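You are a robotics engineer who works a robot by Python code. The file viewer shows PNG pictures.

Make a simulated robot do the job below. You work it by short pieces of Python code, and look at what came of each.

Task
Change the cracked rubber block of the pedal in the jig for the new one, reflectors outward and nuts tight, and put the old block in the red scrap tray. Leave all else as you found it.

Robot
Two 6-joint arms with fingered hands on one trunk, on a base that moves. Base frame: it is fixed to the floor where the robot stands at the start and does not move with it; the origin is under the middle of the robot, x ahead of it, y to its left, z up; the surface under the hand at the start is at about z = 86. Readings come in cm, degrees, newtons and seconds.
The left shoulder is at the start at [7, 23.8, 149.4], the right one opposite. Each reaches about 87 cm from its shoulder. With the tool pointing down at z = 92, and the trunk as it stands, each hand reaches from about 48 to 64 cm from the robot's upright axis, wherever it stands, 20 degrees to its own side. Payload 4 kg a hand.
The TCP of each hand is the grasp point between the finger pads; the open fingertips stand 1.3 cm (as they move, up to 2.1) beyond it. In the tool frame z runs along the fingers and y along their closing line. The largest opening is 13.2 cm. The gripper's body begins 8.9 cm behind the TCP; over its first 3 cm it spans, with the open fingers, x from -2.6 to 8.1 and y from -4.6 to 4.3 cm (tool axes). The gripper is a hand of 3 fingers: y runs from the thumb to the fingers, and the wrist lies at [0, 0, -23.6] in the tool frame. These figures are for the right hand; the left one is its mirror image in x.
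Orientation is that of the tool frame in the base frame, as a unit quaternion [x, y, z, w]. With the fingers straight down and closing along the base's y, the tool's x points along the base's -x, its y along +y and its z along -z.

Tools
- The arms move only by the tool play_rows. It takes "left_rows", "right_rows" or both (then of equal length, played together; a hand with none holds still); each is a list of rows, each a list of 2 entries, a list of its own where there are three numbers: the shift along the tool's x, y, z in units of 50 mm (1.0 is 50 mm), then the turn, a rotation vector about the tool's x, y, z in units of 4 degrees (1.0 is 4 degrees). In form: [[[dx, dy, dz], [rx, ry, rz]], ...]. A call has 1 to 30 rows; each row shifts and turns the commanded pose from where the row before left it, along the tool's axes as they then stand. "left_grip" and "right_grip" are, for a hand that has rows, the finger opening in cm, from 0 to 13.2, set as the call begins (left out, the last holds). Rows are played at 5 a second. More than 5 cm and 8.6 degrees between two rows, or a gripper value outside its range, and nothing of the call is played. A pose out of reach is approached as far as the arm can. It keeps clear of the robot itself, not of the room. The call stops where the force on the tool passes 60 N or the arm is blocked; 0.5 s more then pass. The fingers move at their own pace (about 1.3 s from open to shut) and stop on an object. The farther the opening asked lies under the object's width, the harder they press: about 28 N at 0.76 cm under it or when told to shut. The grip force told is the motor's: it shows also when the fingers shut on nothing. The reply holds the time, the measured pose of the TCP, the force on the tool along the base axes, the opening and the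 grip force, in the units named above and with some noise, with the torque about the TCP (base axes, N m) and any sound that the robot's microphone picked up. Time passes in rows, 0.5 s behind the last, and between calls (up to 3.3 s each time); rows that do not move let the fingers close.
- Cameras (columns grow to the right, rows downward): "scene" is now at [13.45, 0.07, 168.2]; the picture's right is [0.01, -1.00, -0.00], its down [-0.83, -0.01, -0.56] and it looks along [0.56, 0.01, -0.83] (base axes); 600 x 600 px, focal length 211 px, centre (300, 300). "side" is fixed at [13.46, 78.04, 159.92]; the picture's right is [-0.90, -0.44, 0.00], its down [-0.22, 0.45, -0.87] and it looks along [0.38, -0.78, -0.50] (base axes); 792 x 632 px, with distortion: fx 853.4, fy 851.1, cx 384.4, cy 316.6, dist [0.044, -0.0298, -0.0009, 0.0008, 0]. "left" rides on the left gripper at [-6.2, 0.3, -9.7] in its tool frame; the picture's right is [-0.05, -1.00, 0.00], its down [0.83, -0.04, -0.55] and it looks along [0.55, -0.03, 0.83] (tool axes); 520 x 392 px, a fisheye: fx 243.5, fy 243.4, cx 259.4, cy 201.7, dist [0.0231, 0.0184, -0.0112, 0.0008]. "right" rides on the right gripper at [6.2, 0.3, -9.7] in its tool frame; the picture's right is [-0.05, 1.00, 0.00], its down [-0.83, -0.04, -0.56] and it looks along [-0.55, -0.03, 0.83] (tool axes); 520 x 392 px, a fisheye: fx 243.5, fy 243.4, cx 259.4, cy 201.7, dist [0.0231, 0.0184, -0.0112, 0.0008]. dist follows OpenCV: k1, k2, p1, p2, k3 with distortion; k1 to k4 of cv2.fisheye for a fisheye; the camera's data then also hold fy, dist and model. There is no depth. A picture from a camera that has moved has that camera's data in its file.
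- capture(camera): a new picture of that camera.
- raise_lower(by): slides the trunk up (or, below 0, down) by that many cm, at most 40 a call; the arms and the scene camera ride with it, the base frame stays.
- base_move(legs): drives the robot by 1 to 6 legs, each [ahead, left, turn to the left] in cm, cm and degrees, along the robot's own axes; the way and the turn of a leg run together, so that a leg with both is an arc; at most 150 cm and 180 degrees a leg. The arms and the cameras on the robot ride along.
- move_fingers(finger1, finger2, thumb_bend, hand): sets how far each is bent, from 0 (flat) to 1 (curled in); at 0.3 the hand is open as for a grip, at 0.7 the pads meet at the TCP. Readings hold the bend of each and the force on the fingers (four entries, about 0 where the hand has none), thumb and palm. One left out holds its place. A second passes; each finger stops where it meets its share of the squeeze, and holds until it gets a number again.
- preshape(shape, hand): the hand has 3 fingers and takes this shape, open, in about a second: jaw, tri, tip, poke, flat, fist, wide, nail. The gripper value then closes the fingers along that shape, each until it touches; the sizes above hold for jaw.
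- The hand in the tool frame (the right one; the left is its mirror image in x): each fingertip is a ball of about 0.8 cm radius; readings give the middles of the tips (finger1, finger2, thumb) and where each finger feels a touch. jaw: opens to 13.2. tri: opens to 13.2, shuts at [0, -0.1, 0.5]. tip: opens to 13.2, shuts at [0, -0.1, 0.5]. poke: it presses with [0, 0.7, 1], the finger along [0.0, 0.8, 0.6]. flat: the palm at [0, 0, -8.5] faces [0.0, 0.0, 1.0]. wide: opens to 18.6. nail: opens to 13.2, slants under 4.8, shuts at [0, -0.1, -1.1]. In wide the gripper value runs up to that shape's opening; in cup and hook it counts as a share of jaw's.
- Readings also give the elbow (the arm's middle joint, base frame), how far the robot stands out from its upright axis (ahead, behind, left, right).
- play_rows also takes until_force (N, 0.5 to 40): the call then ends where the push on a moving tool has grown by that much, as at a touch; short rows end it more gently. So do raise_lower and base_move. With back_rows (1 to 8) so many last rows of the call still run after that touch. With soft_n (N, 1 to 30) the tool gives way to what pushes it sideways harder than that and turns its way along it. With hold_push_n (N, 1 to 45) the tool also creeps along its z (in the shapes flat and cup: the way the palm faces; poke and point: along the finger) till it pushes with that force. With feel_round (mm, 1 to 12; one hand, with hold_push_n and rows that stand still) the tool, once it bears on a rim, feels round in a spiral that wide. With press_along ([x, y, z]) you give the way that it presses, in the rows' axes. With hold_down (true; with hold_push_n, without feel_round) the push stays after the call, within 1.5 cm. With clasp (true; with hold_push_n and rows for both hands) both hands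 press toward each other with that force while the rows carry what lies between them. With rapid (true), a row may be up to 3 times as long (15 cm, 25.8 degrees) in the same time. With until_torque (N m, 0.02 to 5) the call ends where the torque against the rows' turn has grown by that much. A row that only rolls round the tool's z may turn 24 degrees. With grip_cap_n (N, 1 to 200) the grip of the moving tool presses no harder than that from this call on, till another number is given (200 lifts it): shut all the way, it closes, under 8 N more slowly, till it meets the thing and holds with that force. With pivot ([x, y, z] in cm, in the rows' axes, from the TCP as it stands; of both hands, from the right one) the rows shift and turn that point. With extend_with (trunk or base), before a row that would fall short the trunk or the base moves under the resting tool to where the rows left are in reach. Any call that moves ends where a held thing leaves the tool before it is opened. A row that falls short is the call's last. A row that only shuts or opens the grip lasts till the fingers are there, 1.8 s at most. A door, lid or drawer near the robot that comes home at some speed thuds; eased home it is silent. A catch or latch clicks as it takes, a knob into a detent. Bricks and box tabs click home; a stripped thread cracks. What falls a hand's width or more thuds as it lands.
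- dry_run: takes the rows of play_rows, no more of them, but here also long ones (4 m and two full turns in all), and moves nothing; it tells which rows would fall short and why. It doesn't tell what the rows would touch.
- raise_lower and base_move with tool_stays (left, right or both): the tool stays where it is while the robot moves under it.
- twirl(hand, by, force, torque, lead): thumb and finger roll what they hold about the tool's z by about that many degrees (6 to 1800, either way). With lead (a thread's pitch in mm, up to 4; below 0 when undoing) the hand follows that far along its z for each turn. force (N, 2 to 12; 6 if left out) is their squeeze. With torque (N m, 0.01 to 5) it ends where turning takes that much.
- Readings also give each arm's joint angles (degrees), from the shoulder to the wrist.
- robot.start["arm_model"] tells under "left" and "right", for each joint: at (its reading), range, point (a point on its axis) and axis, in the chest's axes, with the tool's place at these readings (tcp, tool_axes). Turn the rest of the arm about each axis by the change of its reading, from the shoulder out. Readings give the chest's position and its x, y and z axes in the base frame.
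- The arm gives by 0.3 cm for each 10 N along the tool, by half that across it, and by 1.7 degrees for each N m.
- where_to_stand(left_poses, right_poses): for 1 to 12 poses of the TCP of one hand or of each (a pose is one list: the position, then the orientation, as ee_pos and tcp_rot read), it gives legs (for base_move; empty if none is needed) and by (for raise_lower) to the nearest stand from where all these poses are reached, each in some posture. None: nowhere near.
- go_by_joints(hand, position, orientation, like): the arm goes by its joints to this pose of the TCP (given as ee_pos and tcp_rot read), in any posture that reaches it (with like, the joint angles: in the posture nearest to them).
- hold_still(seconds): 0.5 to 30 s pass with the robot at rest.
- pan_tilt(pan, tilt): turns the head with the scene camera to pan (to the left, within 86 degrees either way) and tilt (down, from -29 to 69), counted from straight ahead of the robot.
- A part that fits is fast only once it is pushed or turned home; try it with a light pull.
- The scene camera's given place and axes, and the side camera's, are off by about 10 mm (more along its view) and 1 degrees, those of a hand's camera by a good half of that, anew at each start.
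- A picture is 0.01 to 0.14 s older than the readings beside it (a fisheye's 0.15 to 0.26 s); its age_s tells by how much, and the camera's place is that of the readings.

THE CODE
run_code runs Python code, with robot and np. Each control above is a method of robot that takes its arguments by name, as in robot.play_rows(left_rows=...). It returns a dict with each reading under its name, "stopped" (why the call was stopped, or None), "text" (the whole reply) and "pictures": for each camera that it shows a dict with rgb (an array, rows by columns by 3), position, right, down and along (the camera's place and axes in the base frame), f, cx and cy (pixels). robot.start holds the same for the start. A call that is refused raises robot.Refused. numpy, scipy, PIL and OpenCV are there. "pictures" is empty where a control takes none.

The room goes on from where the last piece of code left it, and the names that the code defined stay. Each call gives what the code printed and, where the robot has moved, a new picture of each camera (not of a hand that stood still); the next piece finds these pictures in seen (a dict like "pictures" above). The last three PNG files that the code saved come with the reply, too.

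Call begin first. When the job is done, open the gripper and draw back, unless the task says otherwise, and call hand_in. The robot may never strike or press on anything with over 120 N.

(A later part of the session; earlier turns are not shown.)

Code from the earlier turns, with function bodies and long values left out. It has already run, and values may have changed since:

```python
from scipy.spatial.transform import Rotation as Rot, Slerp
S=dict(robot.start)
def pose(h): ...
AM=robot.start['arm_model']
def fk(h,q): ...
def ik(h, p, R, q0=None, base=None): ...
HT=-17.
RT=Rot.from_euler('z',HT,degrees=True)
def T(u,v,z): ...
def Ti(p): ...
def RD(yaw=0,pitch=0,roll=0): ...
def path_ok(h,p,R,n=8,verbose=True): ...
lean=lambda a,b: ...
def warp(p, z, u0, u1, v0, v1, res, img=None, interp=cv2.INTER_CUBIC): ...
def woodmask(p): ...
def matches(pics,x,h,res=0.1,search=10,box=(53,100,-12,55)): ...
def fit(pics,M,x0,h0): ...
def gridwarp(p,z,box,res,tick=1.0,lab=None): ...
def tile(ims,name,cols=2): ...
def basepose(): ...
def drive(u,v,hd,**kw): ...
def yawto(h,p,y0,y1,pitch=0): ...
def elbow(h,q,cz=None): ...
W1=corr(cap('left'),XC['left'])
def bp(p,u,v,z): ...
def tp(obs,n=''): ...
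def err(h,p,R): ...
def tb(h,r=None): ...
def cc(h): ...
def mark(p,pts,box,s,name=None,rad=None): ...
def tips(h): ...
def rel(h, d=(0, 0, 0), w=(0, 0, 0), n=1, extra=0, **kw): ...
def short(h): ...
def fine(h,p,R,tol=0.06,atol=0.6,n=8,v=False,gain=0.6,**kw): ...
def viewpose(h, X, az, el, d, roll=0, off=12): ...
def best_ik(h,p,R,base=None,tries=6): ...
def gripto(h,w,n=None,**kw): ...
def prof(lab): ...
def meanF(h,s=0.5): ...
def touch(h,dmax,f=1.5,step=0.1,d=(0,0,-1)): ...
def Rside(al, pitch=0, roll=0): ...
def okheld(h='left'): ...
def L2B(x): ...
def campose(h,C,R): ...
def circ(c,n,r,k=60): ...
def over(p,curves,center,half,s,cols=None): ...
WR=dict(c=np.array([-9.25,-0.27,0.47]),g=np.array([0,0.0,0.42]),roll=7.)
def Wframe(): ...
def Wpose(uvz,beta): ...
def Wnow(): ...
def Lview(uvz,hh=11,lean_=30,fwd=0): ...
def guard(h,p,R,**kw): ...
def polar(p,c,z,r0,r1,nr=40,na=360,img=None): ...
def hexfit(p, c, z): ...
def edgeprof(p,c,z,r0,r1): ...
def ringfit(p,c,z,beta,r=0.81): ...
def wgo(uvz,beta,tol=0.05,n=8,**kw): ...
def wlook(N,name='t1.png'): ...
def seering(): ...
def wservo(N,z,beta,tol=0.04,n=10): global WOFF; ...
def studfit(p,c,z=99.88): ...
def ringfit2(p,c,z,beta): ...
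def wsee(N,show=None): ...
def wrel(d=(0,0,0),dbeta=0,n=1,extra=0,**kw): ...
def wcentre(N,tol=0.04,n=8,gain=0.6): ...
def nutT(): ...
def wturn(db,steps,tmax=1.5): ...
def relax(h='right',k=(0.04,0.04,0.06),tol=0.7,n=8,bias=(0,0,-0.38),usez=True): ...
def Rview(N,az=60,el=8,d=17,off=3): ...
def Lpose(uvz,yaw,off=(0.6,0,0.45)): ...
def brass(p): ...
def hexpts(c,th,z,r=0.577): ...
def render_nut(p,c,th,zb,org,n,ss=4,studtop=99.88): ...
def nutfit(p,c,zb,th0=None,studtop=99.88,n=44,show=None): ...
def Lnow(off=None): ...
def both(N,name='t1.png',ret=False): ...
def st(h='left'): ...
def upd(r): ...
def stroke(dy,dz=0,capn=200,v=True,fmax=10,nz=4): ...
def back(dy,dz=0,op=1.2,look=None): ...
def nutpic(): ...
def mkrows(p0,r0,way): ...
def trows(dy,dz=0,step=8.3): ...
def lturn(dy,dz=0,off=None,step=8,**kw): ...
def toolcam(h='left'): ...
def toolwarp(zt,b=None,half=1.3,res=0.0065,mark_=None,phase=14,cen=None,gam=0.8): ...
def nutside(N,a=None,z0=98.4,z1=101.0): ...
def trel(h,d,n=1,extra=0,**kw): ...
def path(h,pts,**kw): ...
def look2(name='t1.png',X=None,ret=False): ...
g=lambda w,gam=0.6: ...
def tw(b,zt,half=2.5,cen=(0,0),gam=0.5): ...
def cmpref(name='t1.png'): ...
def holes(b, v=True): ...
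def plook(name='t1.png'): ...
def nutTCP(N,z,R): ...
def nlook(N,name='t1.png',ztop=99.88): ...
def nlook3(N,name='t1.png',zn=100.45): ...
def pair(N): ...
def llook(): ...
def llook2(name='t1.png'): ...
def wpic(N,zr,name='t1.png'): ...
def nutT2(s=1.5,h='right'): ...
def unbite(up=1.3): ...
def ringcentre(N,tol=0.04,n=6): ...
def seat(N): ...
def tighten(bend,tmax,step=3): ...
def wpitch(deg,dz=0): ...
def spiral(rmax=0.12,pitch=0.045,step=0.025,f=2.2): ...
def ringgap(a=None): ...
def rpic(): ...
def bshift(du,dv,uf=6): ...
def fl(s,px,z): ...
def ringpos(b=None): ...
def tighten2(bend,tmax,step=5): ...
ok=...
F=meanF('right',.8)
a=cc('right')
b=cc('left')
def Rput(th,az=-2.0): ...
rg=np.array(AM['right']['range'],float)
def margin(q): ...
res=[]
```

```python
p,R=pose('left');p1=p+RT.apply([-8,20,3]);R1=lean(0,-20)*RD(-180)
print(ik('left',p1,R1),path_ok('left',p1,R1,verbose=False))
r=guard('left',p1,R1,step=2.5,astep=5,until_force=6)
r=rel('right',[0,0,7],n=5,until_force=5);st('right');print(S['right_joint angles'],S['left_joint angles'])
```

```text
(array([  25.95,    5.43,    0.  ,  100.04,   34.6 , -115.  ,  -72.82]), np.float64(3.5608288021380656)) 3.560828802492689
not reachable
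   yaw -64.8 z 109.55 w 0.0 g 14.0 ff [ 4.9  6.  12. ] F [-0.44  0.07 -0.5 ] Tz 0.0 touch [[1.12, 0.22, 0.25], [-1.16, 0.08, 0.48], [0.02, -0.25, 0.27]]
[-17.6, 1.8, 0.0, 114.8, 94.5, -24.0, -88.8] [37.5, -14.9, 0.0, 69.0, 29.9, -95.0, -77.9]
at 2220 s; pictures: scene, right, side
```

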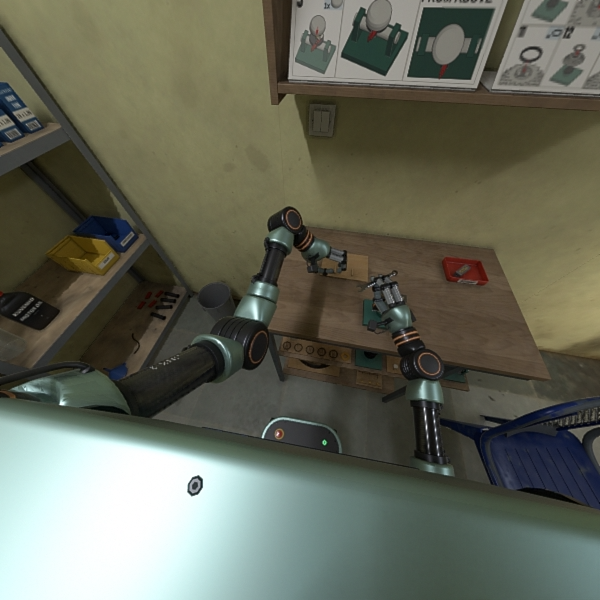

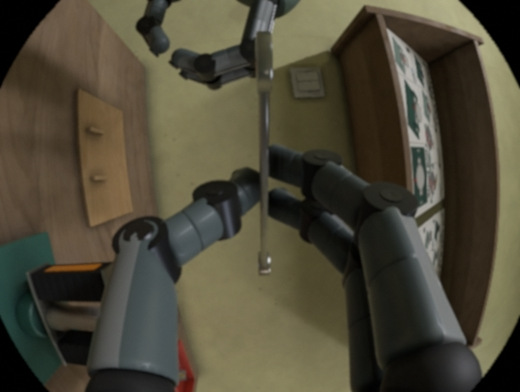

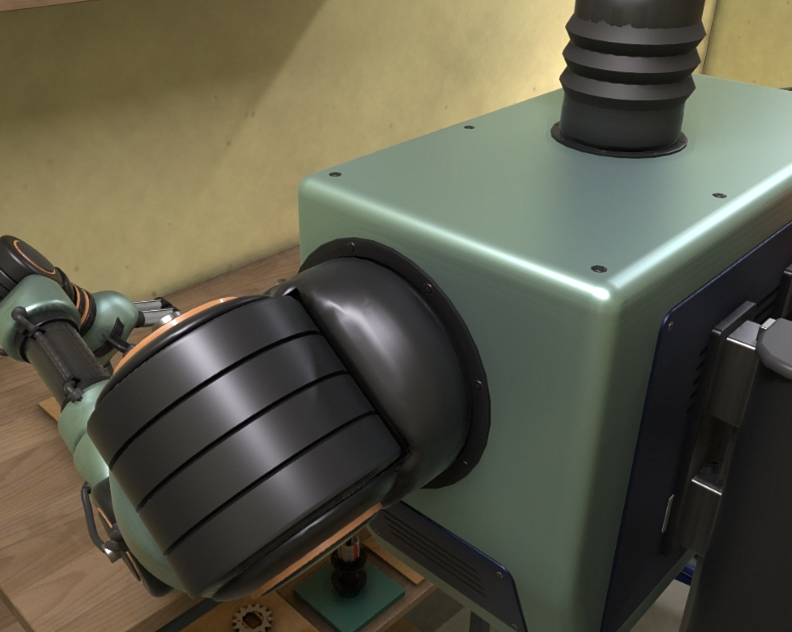

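```python
def fkw(h,q,base=None):
    if base is None:c=np.array(S['chest position']);C=np.array(S['chest axes']).T
    else:c=np.array([base[0],base[1],base[3]]);C=Rot.from_euler('z',base[2],degrees=True).as_matrix()
    a,b,pts=fk(h,q);return c+C@a,Rot.from_matrix(C@b),[c+C@x for x in pts]
def jshow(h,q1,q0=None,base=None,n=4):
    q0=np.array(S[h+'_joint angles'] if q0 is None else q0,float)
    for t in np.linspace(0,1,n+1):
        q=q0+(np.array(q1)-q0)*t;p,R,pts=fkw(h,q,base);print(np.round(q),'tcp',Ti(p).round(0),'z',Ti(R.apply([0,0,1])).round(2),'wrist',Ti(pts[5]).round(0),'elbow',Ti(pts[3]).round(0))
jshow('left',[12,8,0,90,30,-75,-78])
x,y,_=T(19,64,0);B1=(x,y,HT+15,137.2)
for z in (88.6,97,104):print(z,ik('right',T(82.3,29.65,z),Rput(58),[0,45,0,95,35,-60,-155],base=B1))
qh=ik('right',T(78,38,101),Rput(50),[0,45,0,95,35,-60,-155],base=B1);print(qh)
jshow('right',qh[0],base=B1,n=6)
```

```text
[ 38. -15.   0.  69.  30. -95. -78.] tcp [ 67.  34. 104.] z [ 0.07 -0.68 -0.73] wrist [ 66.  50. 121.] elbow [ 35.  53. 114.]
[ 31.  -9.   0.  74.  30. -90. -78.] tcp [68. 40. 99.] z [ 0.18 -0.63 -0.76] wrist [ 64.  55. 117.] elbow [ 33.  57. 112.]
[ 25.  -3.   0.  80.  30. -85. -78.] tcp [68. 46. 96.] z [ 0.28 -0.55 -0.79] wrist [ 61.  59. 114.] elbow [ 30.  60. 109.]
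[ 18.   2.   0.  85.  30. -80. -78.] tcp [67. 52. 93.] z [ 0.37 -0.46 -0.81] wrist [ 58.  63. 112.] elbow [ 27.  63. 108.]
[ 12.   8.   0.  90.  30. -75. -78.] tcp [65. 58. 91.] z [ 0.44 -0.36 -0.82] wrist [ 55.  66. 110.] elbow [ 23.  66. 107.]
88.6 (array([  -1.77,   38.7 ,    0.  ,   89.24,   28.42,  -57.31, -160.27]), np.float64(1.0493707778386668e-13))
97 (array([  -2.6 ,   49.75,    0.  ,  100.84,   35.54,  -65.79, -152.18]), np.float64(7.465497937782151e-12))
104 (array([  -1.4 ,   60.6 ,    0.  ,  107.43,   43.93,  -70.29, -145.78]), np.float64(1.5188544909058763e-11))
(array([  -8.71,   41.87,    0.  ,  121.14,   18.61,  -72.76, -141.52]), np.float64(1.4394931763366184e-12))
[-18.   2.   0. 115.  94. -24. -89.] tcp [ 74.  64. 110.] z [0.76 0.64 0.14] wrist [ 56.  49. 107.] elbow [ 25.  40. 106.]
[-16.   8.   0. 116.  82. -32. -98.] tcp [ 73.  64. 108.] z [ 0.65  0.76 -0.01] wrist [ 57.  46. 108.] elbow [ 27.  37. 106.]
[ -15.   15.    0.  117.   69.  -40. -106.] tcp [ 72.  63. 105.] z [ 0.57  0.79 -0.22] wrist [ 58.  44. 110.] elbow [ 29.  33. 107.]
[ -13.   22.    0.  118.   57.  -48. -115.] tcp [ 72.  60. 101.] z [ 0.53  0.72 -0.45] wrist [ 60.  43. 112.] elbow [ 31.  30. 108.]
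[ -12.   29.    0.  119.   44.  -57. -124.] tcp [74. 54. 99.] z [ 0.54  0.54 -0.65] wrist [ 61.  41. 114.] elbow [ 33.  27. 109.]
[ -10.   35.    0.  120.   31.  -65. -133.] tcp [76. 46. 99.] z [ 0.58  0.28 -0.76] wrist [ 62.  40. 117.] elbow [ 35.  25. 111.]
[  -9.   42.    0.  121.   19.  -73. -142.] tcp [ 78.  38. 101.] z [ 0.64 -0.02 -0.77] wrist [ 63.  39. 119.] elbow [ 36.  22. 113.]
at 2220 s; pictures: none, as the robot has not moved
```

```python
def jmove(h,q1,n=20,**kw):
    q0=np.array(S[h+'_joint angles'],float);p0,r0=pose(h);pm,Rm,_=fkw(h,q0);way=[]
    for t in np.linspace(0,1,n+1)[1:]:
        p,R,_=fkw(h,q0+(np.array(q1)-q0)*t);way.append((p+(p0-pm),R*Rm.inv()*r0))
    rows=mkrows(p0,r0,way)
    for i in range(0,len(rows),30):
        r=upd(robot.play_rows(**{h+'_rows':rows[i:i+30]},**kw))
        if r['stopped'] or 'out of reach' in r['text']:tb(h,r);break
    print(h,short(h),S[h+'_joint angles']);return r
qL=[24,10,0,102,30,-82,-78];jshow('left',qL)
r=jmove('left',qL,n=14,until_force=6)
if not r['stopped']:
    r=drive(19,64,15);st('right');print(short('right'),short('left'))
```

```text
[ 38. -15.   0.  69.  30. -95. -78.] tcp [ 67.  34. 104.] z [ 0.07 -0.68 -0.73] wrist [ 66.  50. 121.] elbow [ 35.  53. 114.]
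[ 34.  -9.   0.  77.  30. -92. -78.] tcp [ 70.  41. 104.] z [ 0.24 -0.62 -0.75] wrist [ 64.  55. 122.] elbow [ 34.  57. 113.]
[ 31.  -2.   0.  86.  30. -88. -78.] tcp [ 72.  47. 105.] z [ 0.4  -0.54 -0.75] wrist [ 62.  60. 123.] elbow [ 33.  60. 111.]
[ 27.   4.   0.  94.  30. -85. -78.] tcp [ 72.  53. 107.] z [ 0.53 -0.44 -0.72] wrist [ 60.  64. 124.] elbow [ 31.  64. 110.]
[ 24.  10.   0. 102.  30. -82. -78.] tcp [ 72.  58. 110.] z [ 0.65 -0.35 -0.68] wrist [ 57.  67. 126.] elbow [ 29.  67. 110.]
left [  72.04   58.55  109.39 -165.06  -37.76   30.31] [24.0, 10.1, 0.0, 102.1, 30.3, -82.2, -78.1]
base [19.63 64.4  14.7 ] None chest [37.85, 55.89, 137.15]
   yaw -50.2 z 109.61 w 0.0 g 14.6 ff [ 5.6  6.9 13.1] F [-0.2   0.67 -0.2 ] Tz 0.0 touch [[1.14, 0.18, 0.29], [-1.07, 0.13, 0.48], [-0.03, -0.18, 0.4]]
[ 74.74  64.01 109.61 -50.23  -0.85  97.71] [  77.36  100.89  109.33 -150.42  -37.7    30.34]
at 2236 s; pictures: scene, right, left, side
```

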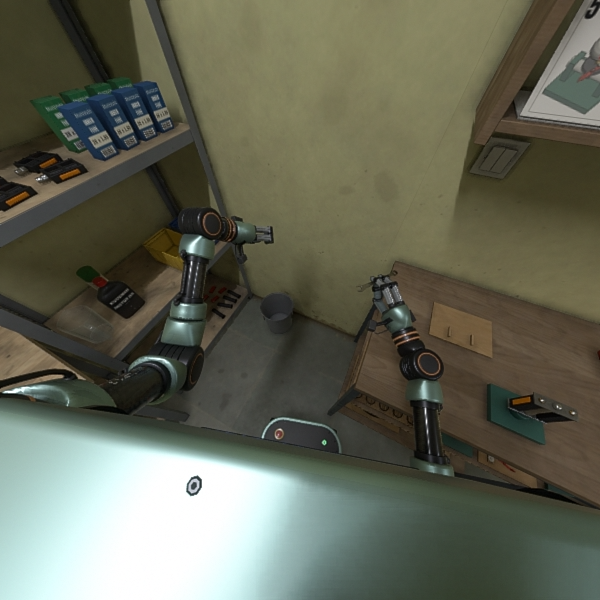

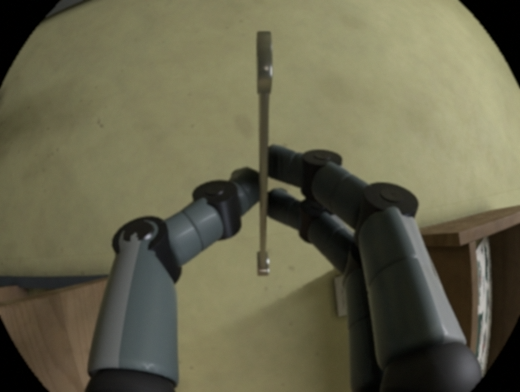

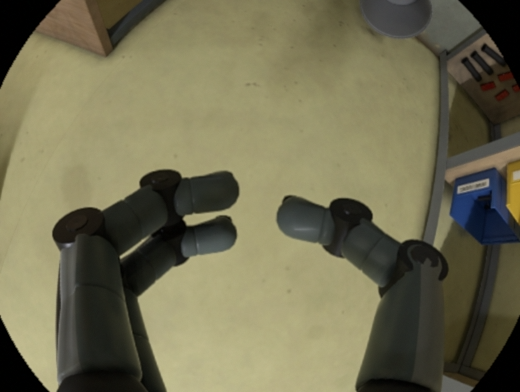

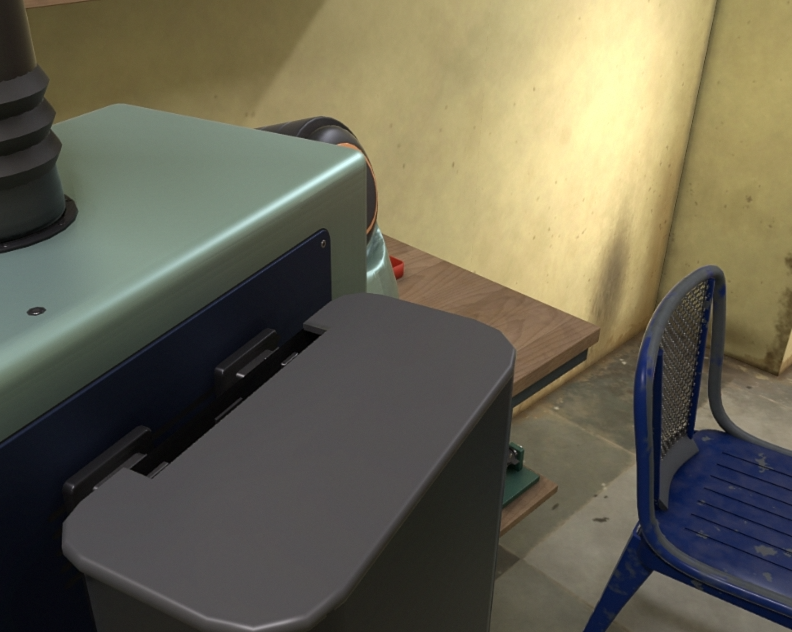

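```python
qh=ik('right',T(78,36,101),Rput(52),[-8,42,0,121,19,-72,-142]);print(qh)
jshow('right',qh[0],n=4)
r=jmove('right',qh[0],n=28,until_force=6);st('right')
r=upd(robot.pan_tilt(pan=-35,tilt=55))
```

```text
(array([ -12.09,   52.03,    0.  ,  121.14,   25.48,  -69.12, -135.89]), np.float64(1.679834854554642e-13))
[-18.   2.   0. 115.  94. -24. -89.] tcp [ 74.  64. 110.] z [0.76 0.63 0.13] wrist [ 56.  49. 107.] elbow [ 26.  41. 106.]
[ -16.   14.    0.  116.   77.  -35. -101.] tcp [ 73.  63. 106.] z [ 0.61  0.79 -0.12] wrist [ 58.  45. 109.] elbow [ 29.  34. 107.]
[ -15.   27.    0.  118.   60.  -47. -112.] tcp [ 72.  58. 101.] z [ 0.51  0.72 -0.47] wrist [ 60.  41. 112.] elbow [ 32.  28. 109.]
[ -13.   39.    0.  120.   43.  -58. -124.] tcp [74. 48. 98.] z [ 0.53  0.41 -0.74] wrist [ 62.  39. 115.] elbow [ 35.  23. 112.]
[ -12.   52.    0.  121.   25.  -69. -136.] tcp [ 78.  36. 101.] z [ 0.62 -0.02 -0.79] wrist [ 63.  37. 120.] elbow [ 38.  18. 117.]
right [ 78.41  35.96 100.75  87.8    0.18 -37.62] [-11.5, 51.4, 0.0, 120.8, 25.5, -69.6, -136.4]
   yaw 87.8 z 100.75 w 0.01 g 14.3 ff [ 5.7  6.6 12.2] F [ 0.4   0.75 -0.3 ] Tz 0.02 touch [[1.07, 0.22, 0.16], [-1.14, 0.12, 0.47], [-0.04, -0.13, 0.3]]
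at 2252 s; pictures: scene, right, side
```

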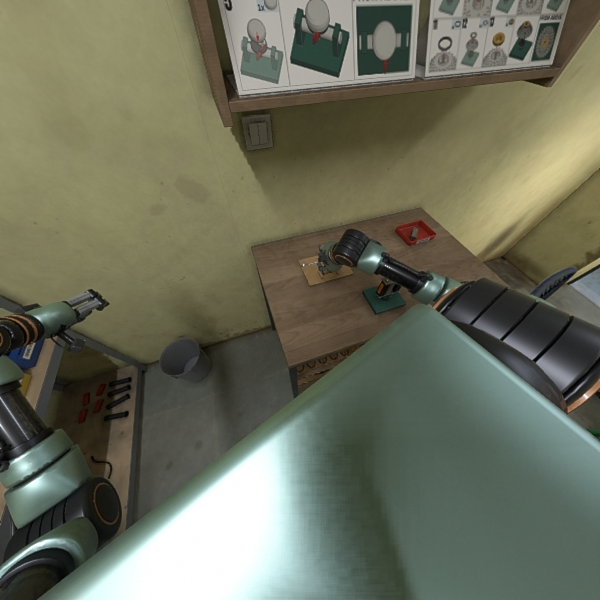

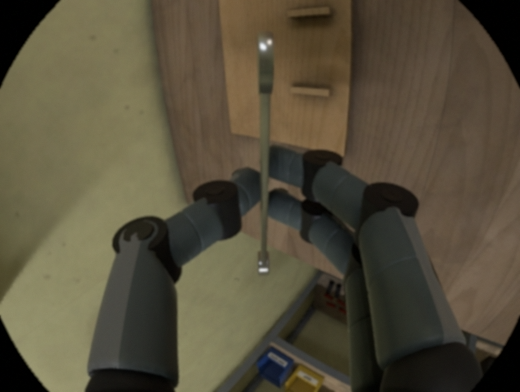

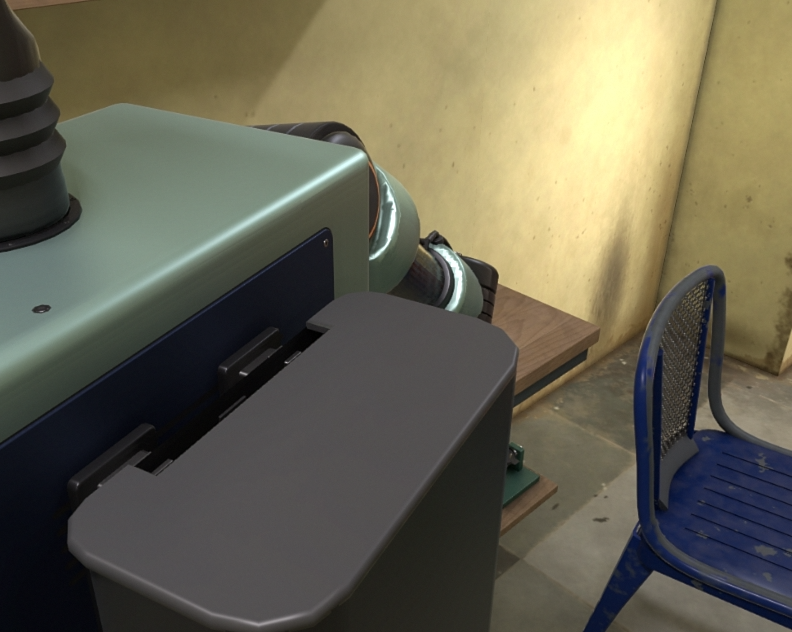

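```python
def segd(a,b,p):
    t=np.clip((p-a)@(b-a)/((b-a)@(b-a)),0,1);return np.linalg.norm(a+t*(b-a)-p)
for z in (93,88.5):
    q,e=ik('right',T(82.3,29.65,z),Rput(58));p,R,pts=fkw('right',q)
    print(z,q.round(0),round(e,2),'elbow',Ti(pts[3]).round(1),'wrist',Ti(pts[5]).round(1),'clear',[round(segd(Ti(pts[3]),Ti(pts[5]),np.array([63.3,v,100.])),1) for v in (12,15,19.5)])
r=guard('right',T(82.2,29.65,93.5),Rput(58),step=1.2,astep=3,until_force=5);st('right')
upd(robot.hold_still(seconds=.6));a=cc('right');print(Ti(a['position']))
tile([g(gridwarp(a,87.9,(78,88,20,39),0.02,1),.8)],'t1.png',1)
```

```text
93 [  -4.   46.    0.   97.   32.  -62. -155.] 0.0 elbow [ 39.4  21.4 114.5] wrist [ 69.8  30.1 113. ] clear [np.float64(20.7), np.float64(18.6), np.float64(15.9)]
88.5 [  -3.   40.    0.   90.   29.  -57. -160.] 0.0 elbow [ 39.   23.8 112.3] wrist [ 69.8  30.1 108.5] clear [np.float64(19.1), np.float64(16.5), np.float64(13.1)]
right t 2257.3 uvz [82.26 29.66 93.48] ypr [ 88.33  -0.06 -32.54] F [-0.43 -0.65 -0.3 ] T [-0.01 -0.01  0.03] w 0.01 g 13.8 ff [5.6, 6.6, 0.0, 0.1, 12.0, 0.0]
  >> right_touch: [[1.05, 0.19, 0.12], [-1.08, 0.09, 0.44], [0.02, -0.31, 0.2]]
   yaw 88.3 z 93.48 w 0.01 g 13.8 ff [ 5.6  6.6 12. ] F [-0.43 -0.65 -0.3 ] Tz 0.03 touch [[1.05, 0.19, 0.12], [-1.08, 0.09, 0.44], [0.02, -0.31, 0.2]]
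[ 76.61  24.03 101.83]
at 2258 s; pictures: scene, right, side, t1.png
```

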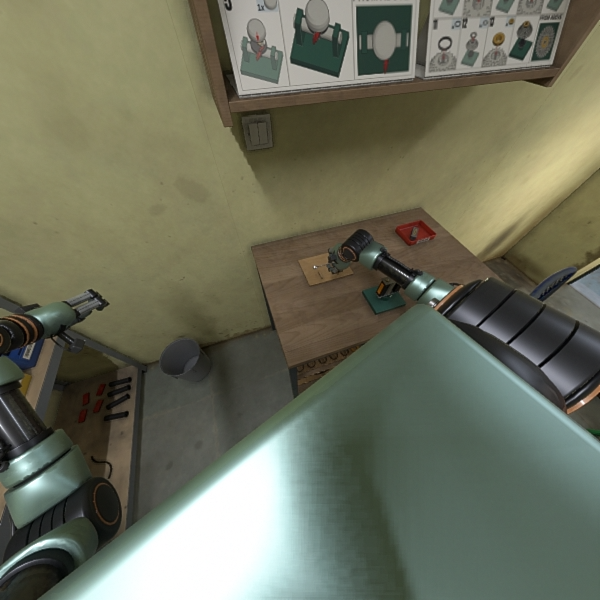

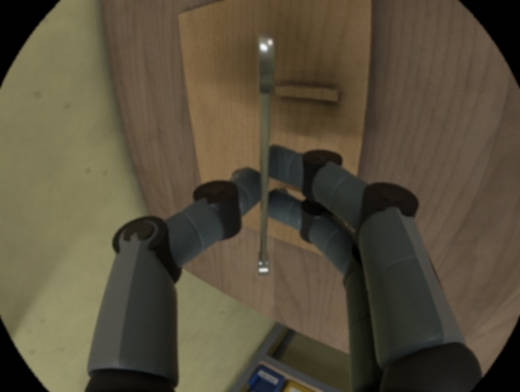

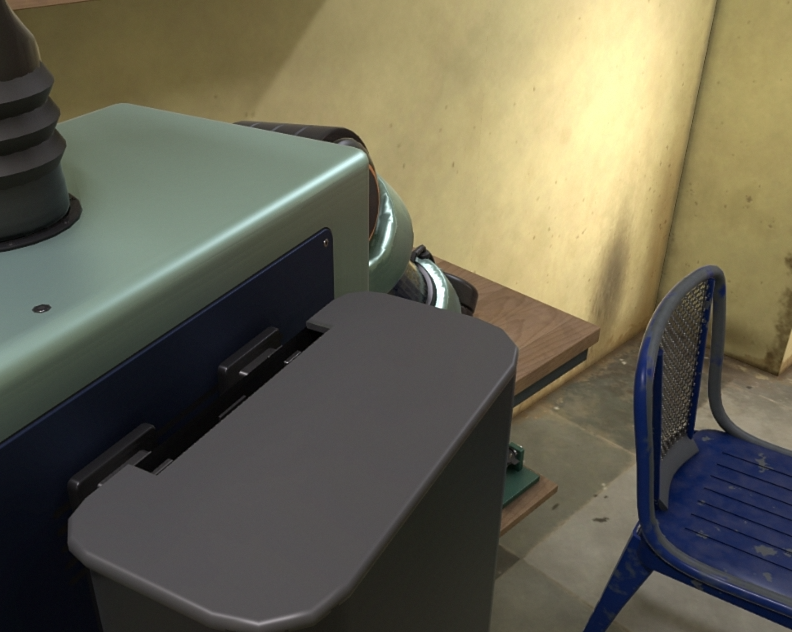

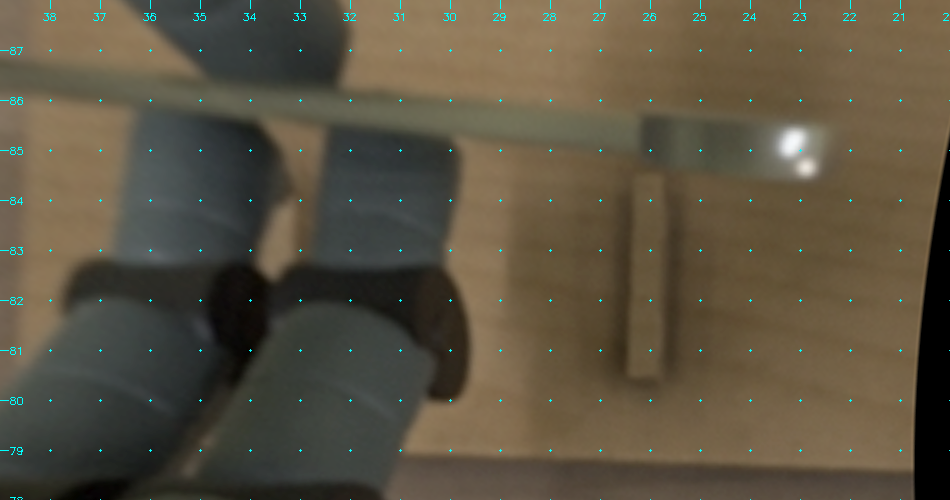

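```python
r=guard('right',T(82.6,29.6,89.8),Rput(59),step=0.8,astep=3,until_force=3)
F0=meanF('right',1.0);print('F0',F0)
for i in range(12):
    r=rel('right',[0,0,-0.15],n=1,until_force=2.0);F=meanF('right',.8);print(short('right')[:3],F-F0,r['stopped'])
    if F[2]-F0[2]>0.5 or r['stopped']:break
st('right');a=cc('right')
tile([g(np.asarray(a['rgb'])[0:320,160:400].repeat(3,0).repeat(3,1),.7)],'t1.png',1)
```

```text
right t 2259.8 uvz [82.44 29.42 90.  ] ypr [ 87.79  -0.09 -30.98] F [ 0.62 -0.33 -0.5 ] T [-0.01 -0.03  0.01] w 0.01 g 13.9 ff [5.5, 6.5, 0.1, 0.0, 12.1, 0.1]
  >> right_touch: [[1.04, 0.17, 0.21], [-1.13, 0.08, 0.32], [-0.01, -0.21, 0.31]]
F0 [-0.08  0.08 -0.57]
[82.49 29.54 89.8 ] [-0.07 -0.01  0.03] None
[82.51 29.56 89.45] [ 0.11 -0.18  0.14] None
[82.48 29.46 89.44] [-0.16  0.18  0.23] None
[82.44 29.53 89.31] [-0.02  0.04  0.14] None
[82.54 29.63 89.26] [-0.03 -0.42  0.01] None
[82.59 29.54 89.03] [ 0.12 -0.2   0.72] None
   yaw 87.9 z 89.03 w 0.05 g 14.3 ff [ 5.8  6.  12.2] F [ 0.26  0.18 -0.5 ] Tz -0.02 touch [[1.08, 0.16, 0.25], [-1.09, 0.17, 0.48], [-0.03, -0.15, 0.27]]
at 2269 s; pictures: scene, right, side, t1.png
```

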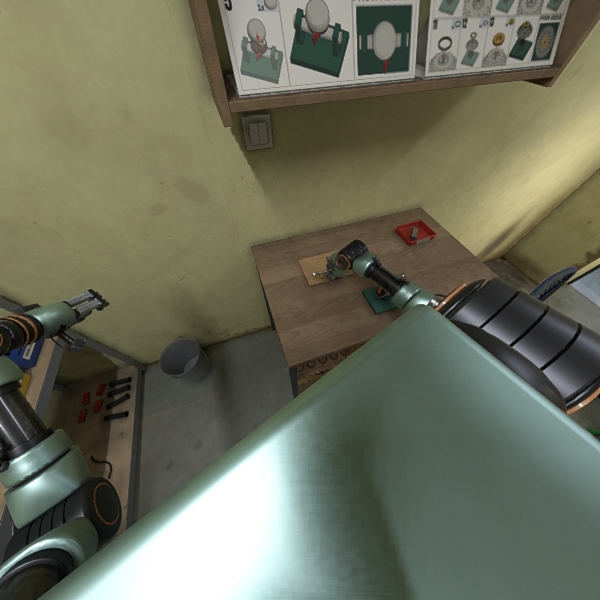

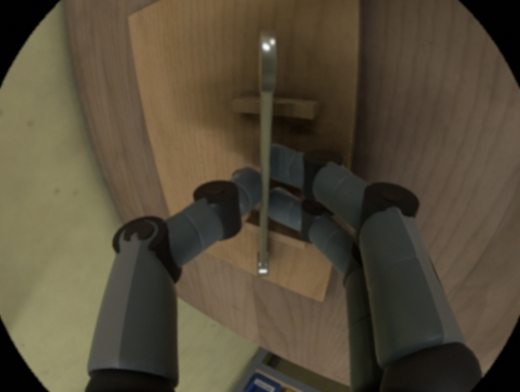

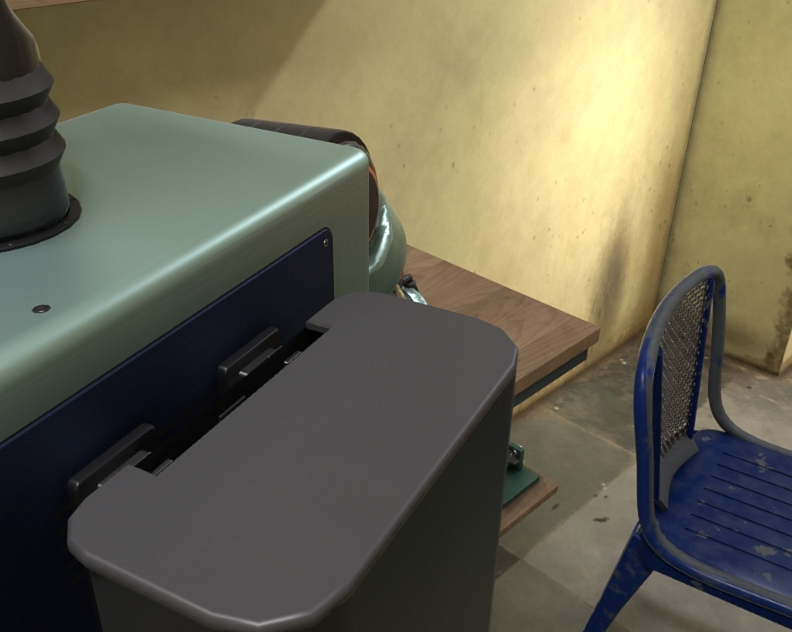

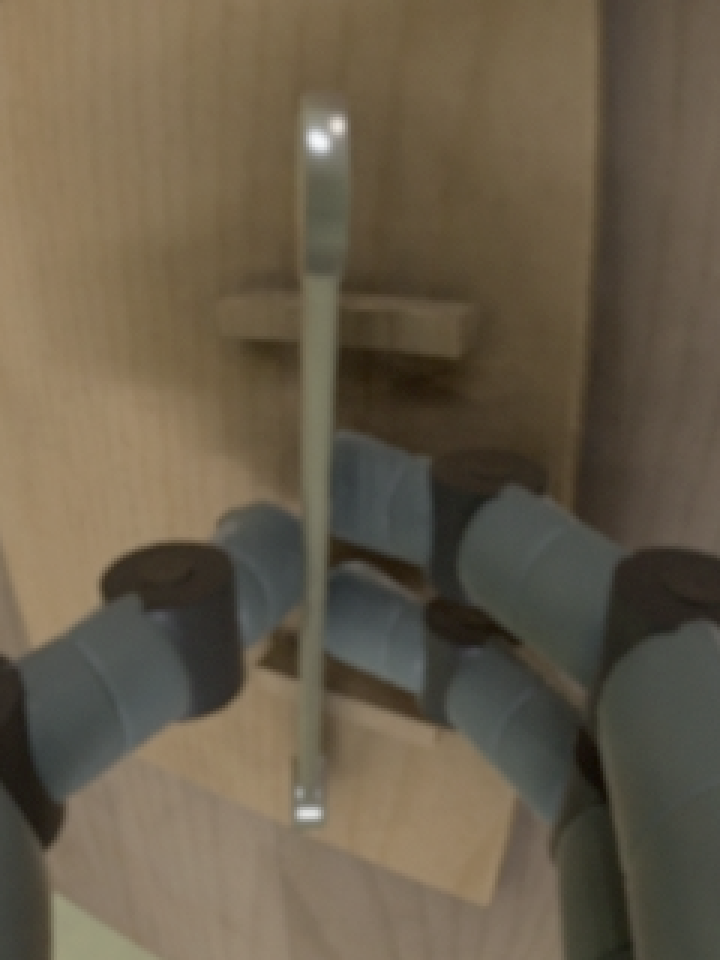

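```python
for i in range(6):
    r=rel('right',[0,0,-0.1],n=1,until_force=2.5);F=meanF('right',.8);print(short('right')[:3],F-F0,r['stopped'],S['right_touch'])
    if F[2]-F0[2]>1.4 or r['stopped']:break
st('right');a=cc('right')
tile([g(np.asarray(a['rgb'])[0:320,160:400].repeat(3,0).repeat(3,1),.7)],'t1.png',1);print(S['right_bend'],S['right_fingertips'])
```

```text
[82.39 29.51 88.88] [ 0.02 -0.19  1.29] None [[1.22, 0.12, 0.23], [-1.07, 0.11, 0.39], [-0.14, -0.18, 0.31]]
[82.46 29.53 88.69] [-0.08 -0.02  1.46] None [[1.21, 0.34, 0.15], [-1.16, 0.08, 0.31], [-0.15, -0.18, 0.33]]
   yaw 87.9 z 88.69 w 0.05 g 14.2 ff [ 6.2  5.9 12.6] F [0.19 0.06 1.4 ] Tz -0.02 touch [[1.21, 0.34, 0.15], [-1.16, 0.08, 0.31], [-0.15, -0.18, 0.33]]
[0.7, 0.71, 0.7] [[1.19, 0.74, 0.5], [-1.2, 0.63, 0.52], [-0.03, -0.78, 0.28]]
at 2272 s; pictures: scene, side, t1.png
```

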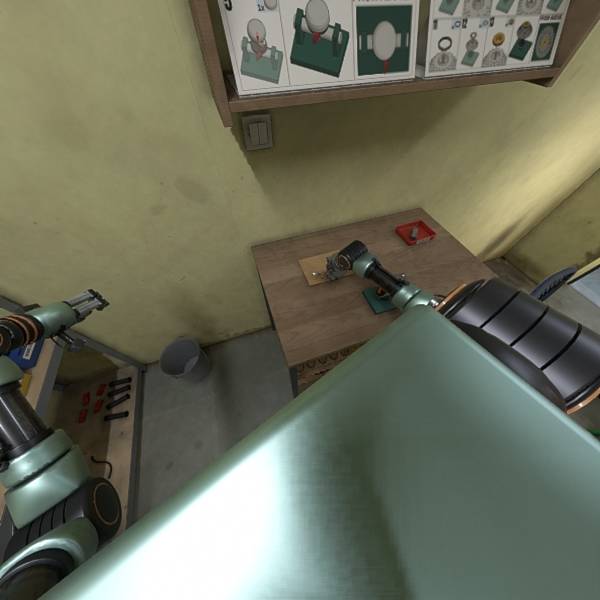

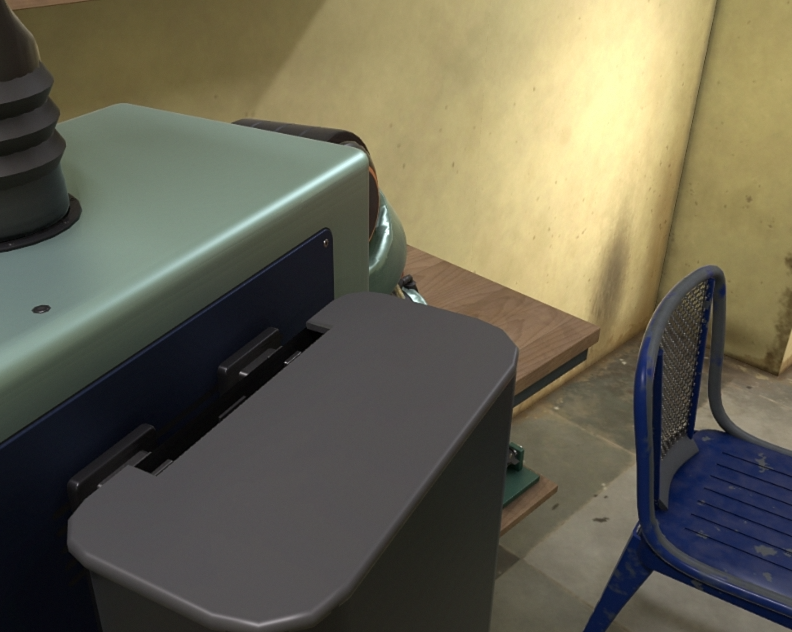

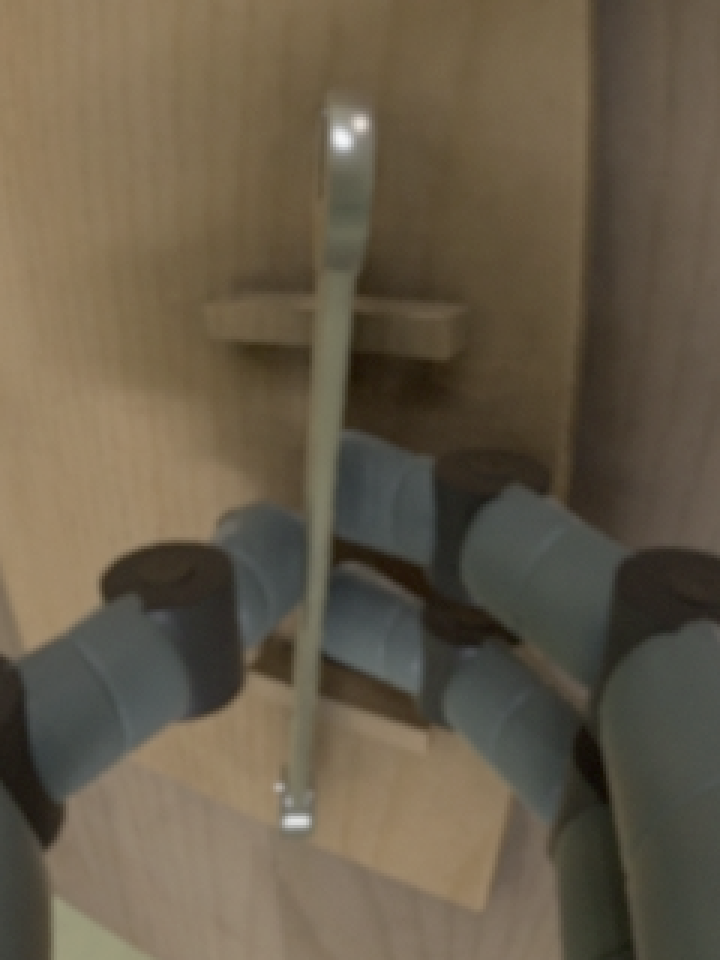

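```python
r=gripto('right',0.0,n=6,grip_cap_n=2);st('right');a1=cc('right')
r=upd(robot.move_fingers(thumb_bend=0.6,hand='right'));st('right');print(S['right_bend'],S['right_fingertips'],[l for l in r['text'].split('\n') if 'sound' in l or 'hear' in l or 'left the' in l],r['stopped'])
upd(robot.hold_still(seconds=.6));a=cc('right')
tile([g(np.asarray(x['rgb'])[0:320,160:400].repeat(3,0).repeat(3,1),.7) for x in (a1,a)],'t1.png',2)
```

```text
yaw 87.9 z 88.8 w 0.01 g 1.9 ff [1.9 0.7 2.4] F [-0.61 -0.4   1.2 ] Tz -0.02 touch [[1.21, 0.35, 0.27], [-1.09, 0.06, 0.61], [-0.15, -0.15, 0.44]]
   yaw 87.9 z 88.79 w 0.96 g 0.1 ff [0.1 0.2 0. ] F [-0.43  0.39 -1.3 ] Tz -0.02 touch None
[0.69, 0.69, 0.68] [[1.23, 0.88, 0.67], [-1.27, 0.75, 0.58], [0.0, -1.32, 0.41]] [] None
at 2275 s; pictures: scene, right, side, t1.png
```

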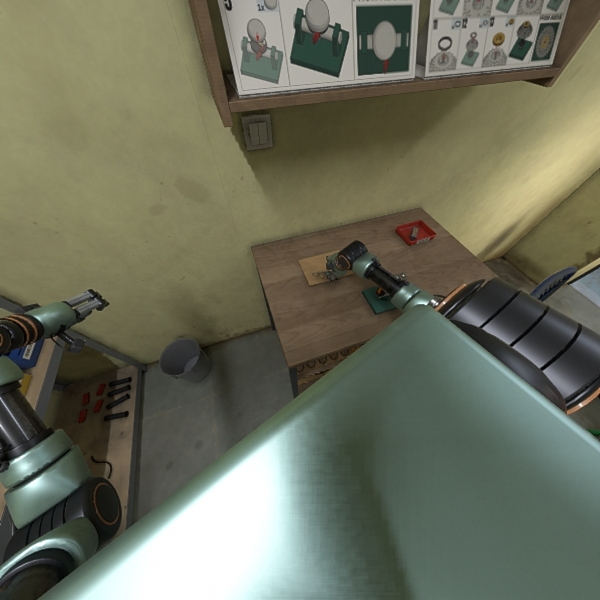

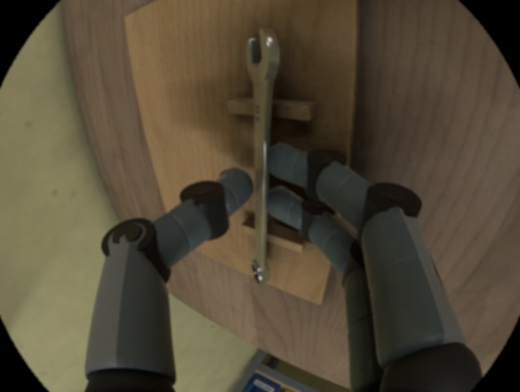

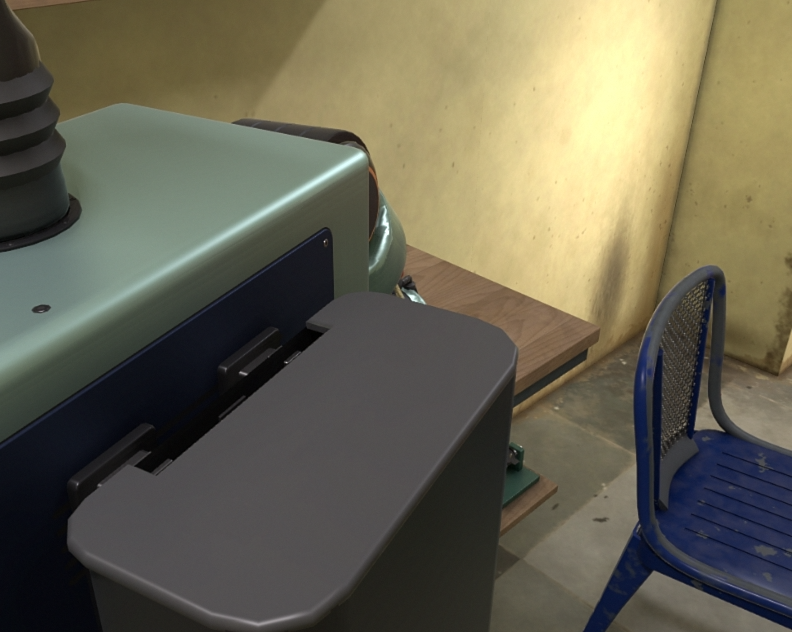

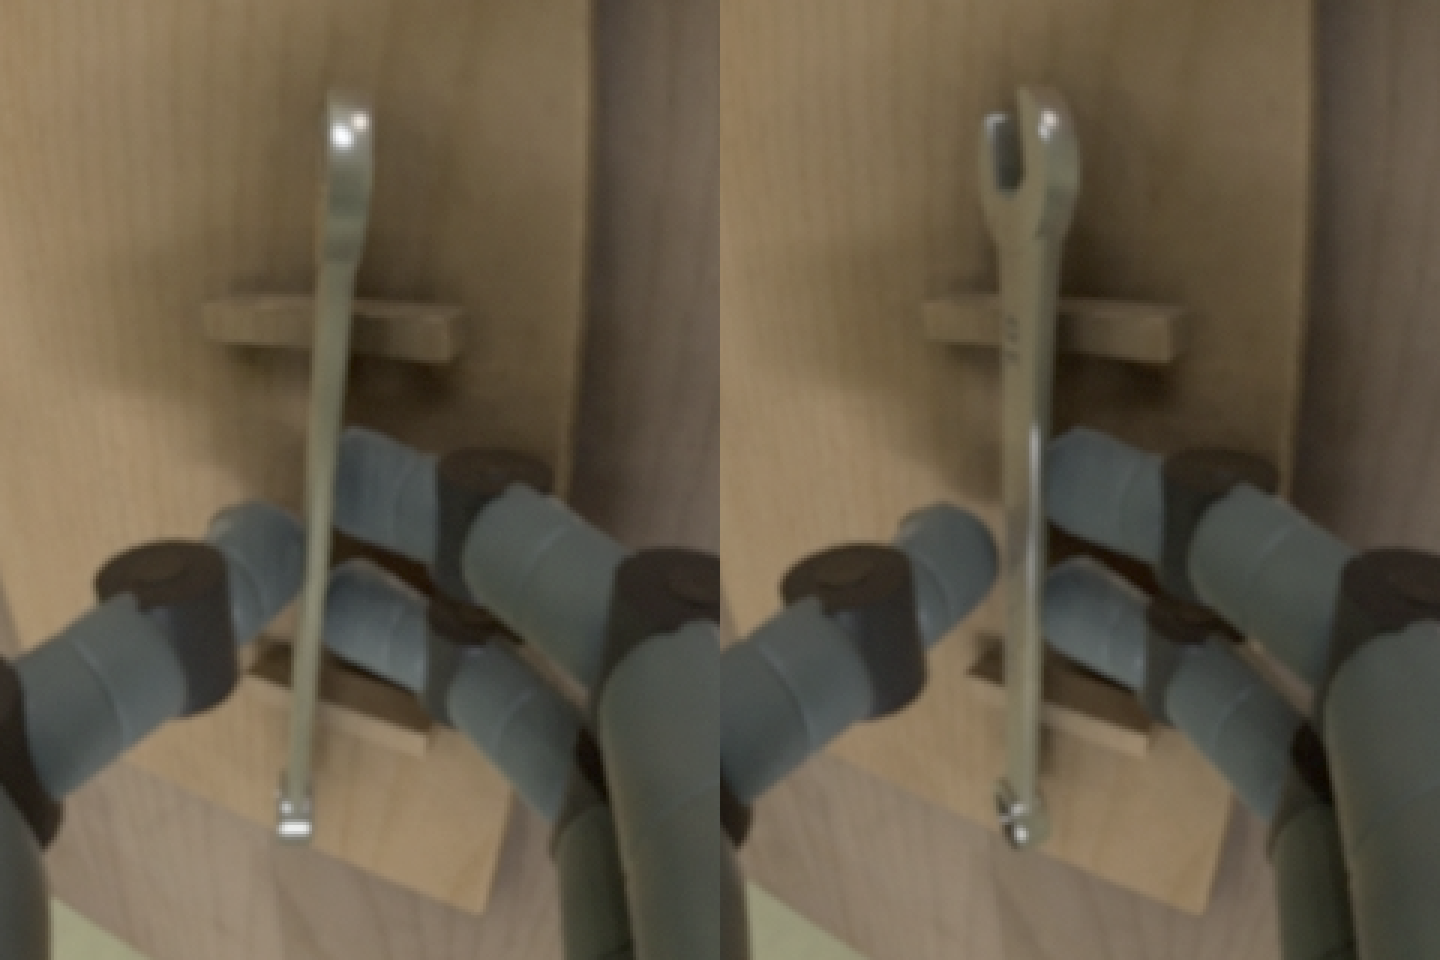

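```python
r=upd(robot.move_fingers(thumb_bend=0.5,hand='right'));upd(robot.hold_still(seconds=1.5));print(S['right_bend'],S['right_fingertips'])
if S['right_fingertips'][2][1]>-2.3:
    r=upd(robot.move_fingers(thumb_bend=0.4,hand='right'));upd(robot.hold_still(seconds=1.0));print(S['right_bend'],S['right_fingertips'])
r=rel('right',[-1.4,0,0.08],n=10,until_force=2.5);print(r['stopped']);st('right');print(S['right_bend'],S['right_fingertips'])
a=cc('right')
tile([g(np.asarray(a['rgb'])[0:320,140:400].repeat(3,0).repeat(3,1),.7)],'t1.png',1)
```

```text
[0.69, 0.7, 0.58] [[1.23, 0.88, 0.67], [-1.27, 0.75, 0.58], [0.06, -3.09, 0.43]]
None
   yaw 87.9 z 88.8 w 3.75 g 0.2 ff [0.  0.1 0.1] F [-0.51 -0.05 -0.4 ] Tz 0.0 touch None
[0.69, 0.7, 0.5] [[1.23, 0.88, 0.67], [-1.27, 0.75, 0.58], [-0.09, -4.11, 0.36]]
at 2280 s; pictures: scene, right, side, t1.png
```

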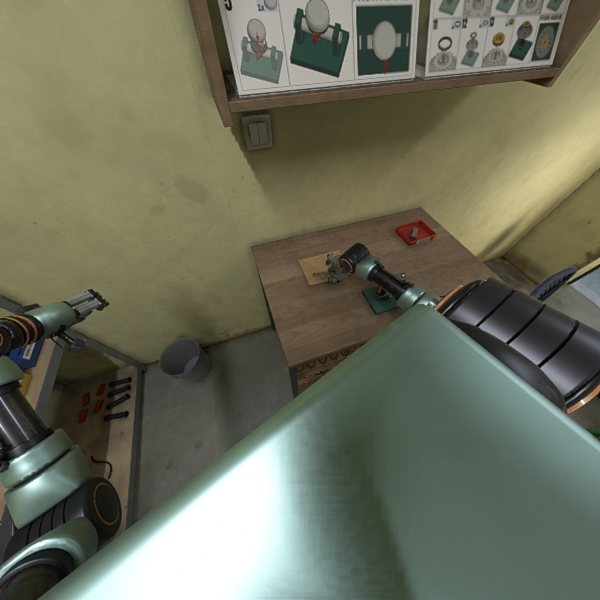

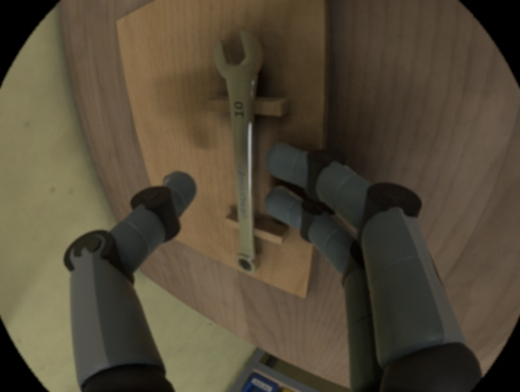

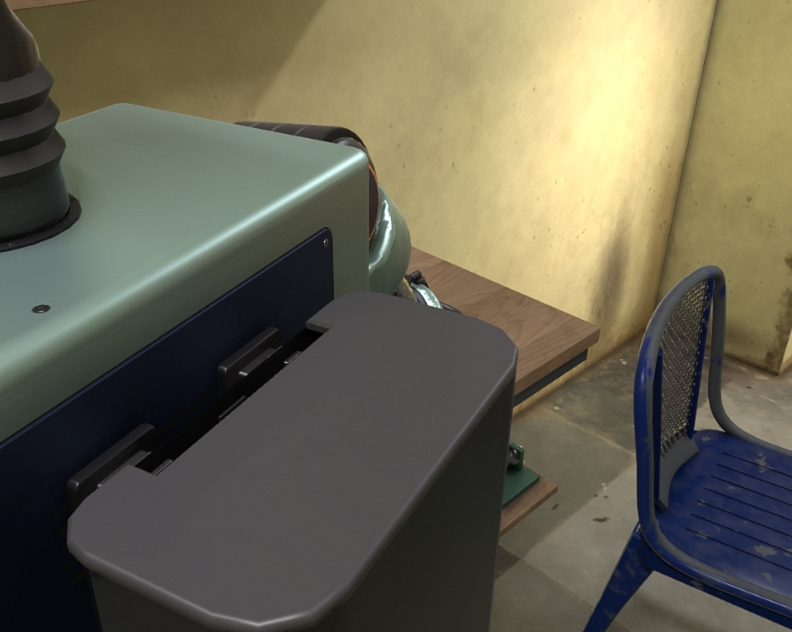

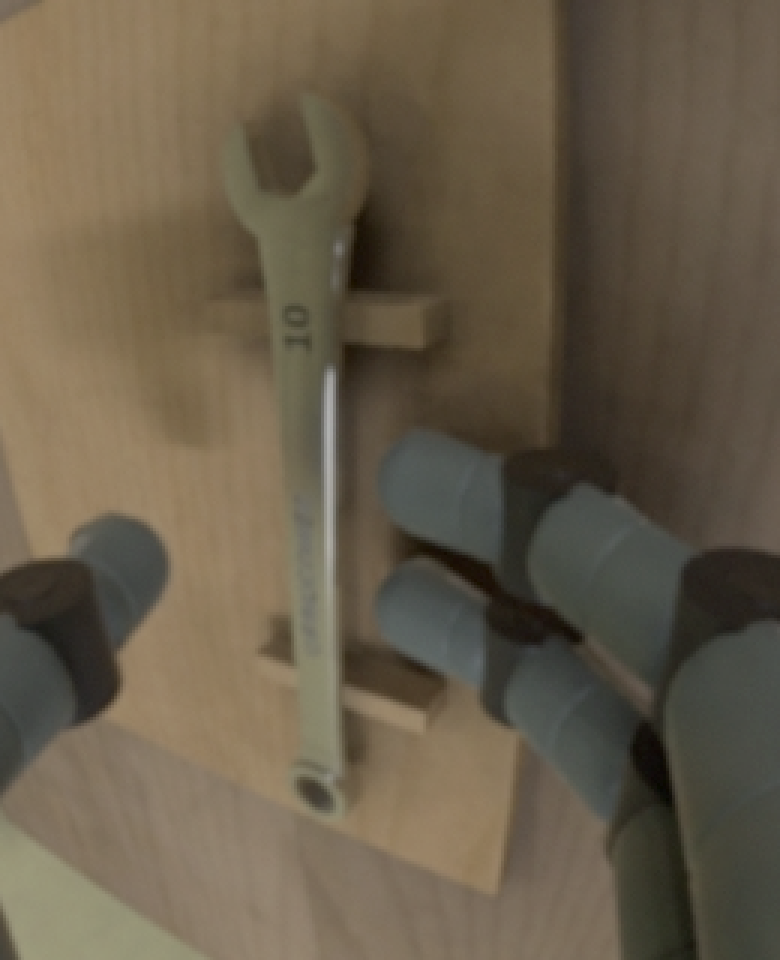

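```python
r=rel('right',[-1.0,0,2.5],n=4,until_force=3)
r=guard('right',T(84,36,98),Rput(62),step=1.5,astep=3,until_force=5)
r=gripto('right',10.0,n=7,grip_cap_n=200)
upd(robot.hold_still(seconds=.6));a=cc('right');print(Ti(a['position']))
tile([g(gridwarp(W1,88.1,(78,88,20,39),0.02,1),.8),g(gridwarp(a,88.1,(78,88,20,39),0.02,1),.8)],'t1.png',1)
```

```text
right t 2286.3 uvz [84.19 35.9  97.81] ypr [ 87.9    0.19 -28.28] F [-0.57 -0.18  0.8 ] T [0.04 0.01 0.02] w 3.75 g 0.1 ff [0.0, 0.1, 0.1, 0.2, 0.0, 0.0]
[ 79.07  30.18 106.51]
at 2290 s; pictures: scene, right, side, t1.png
```

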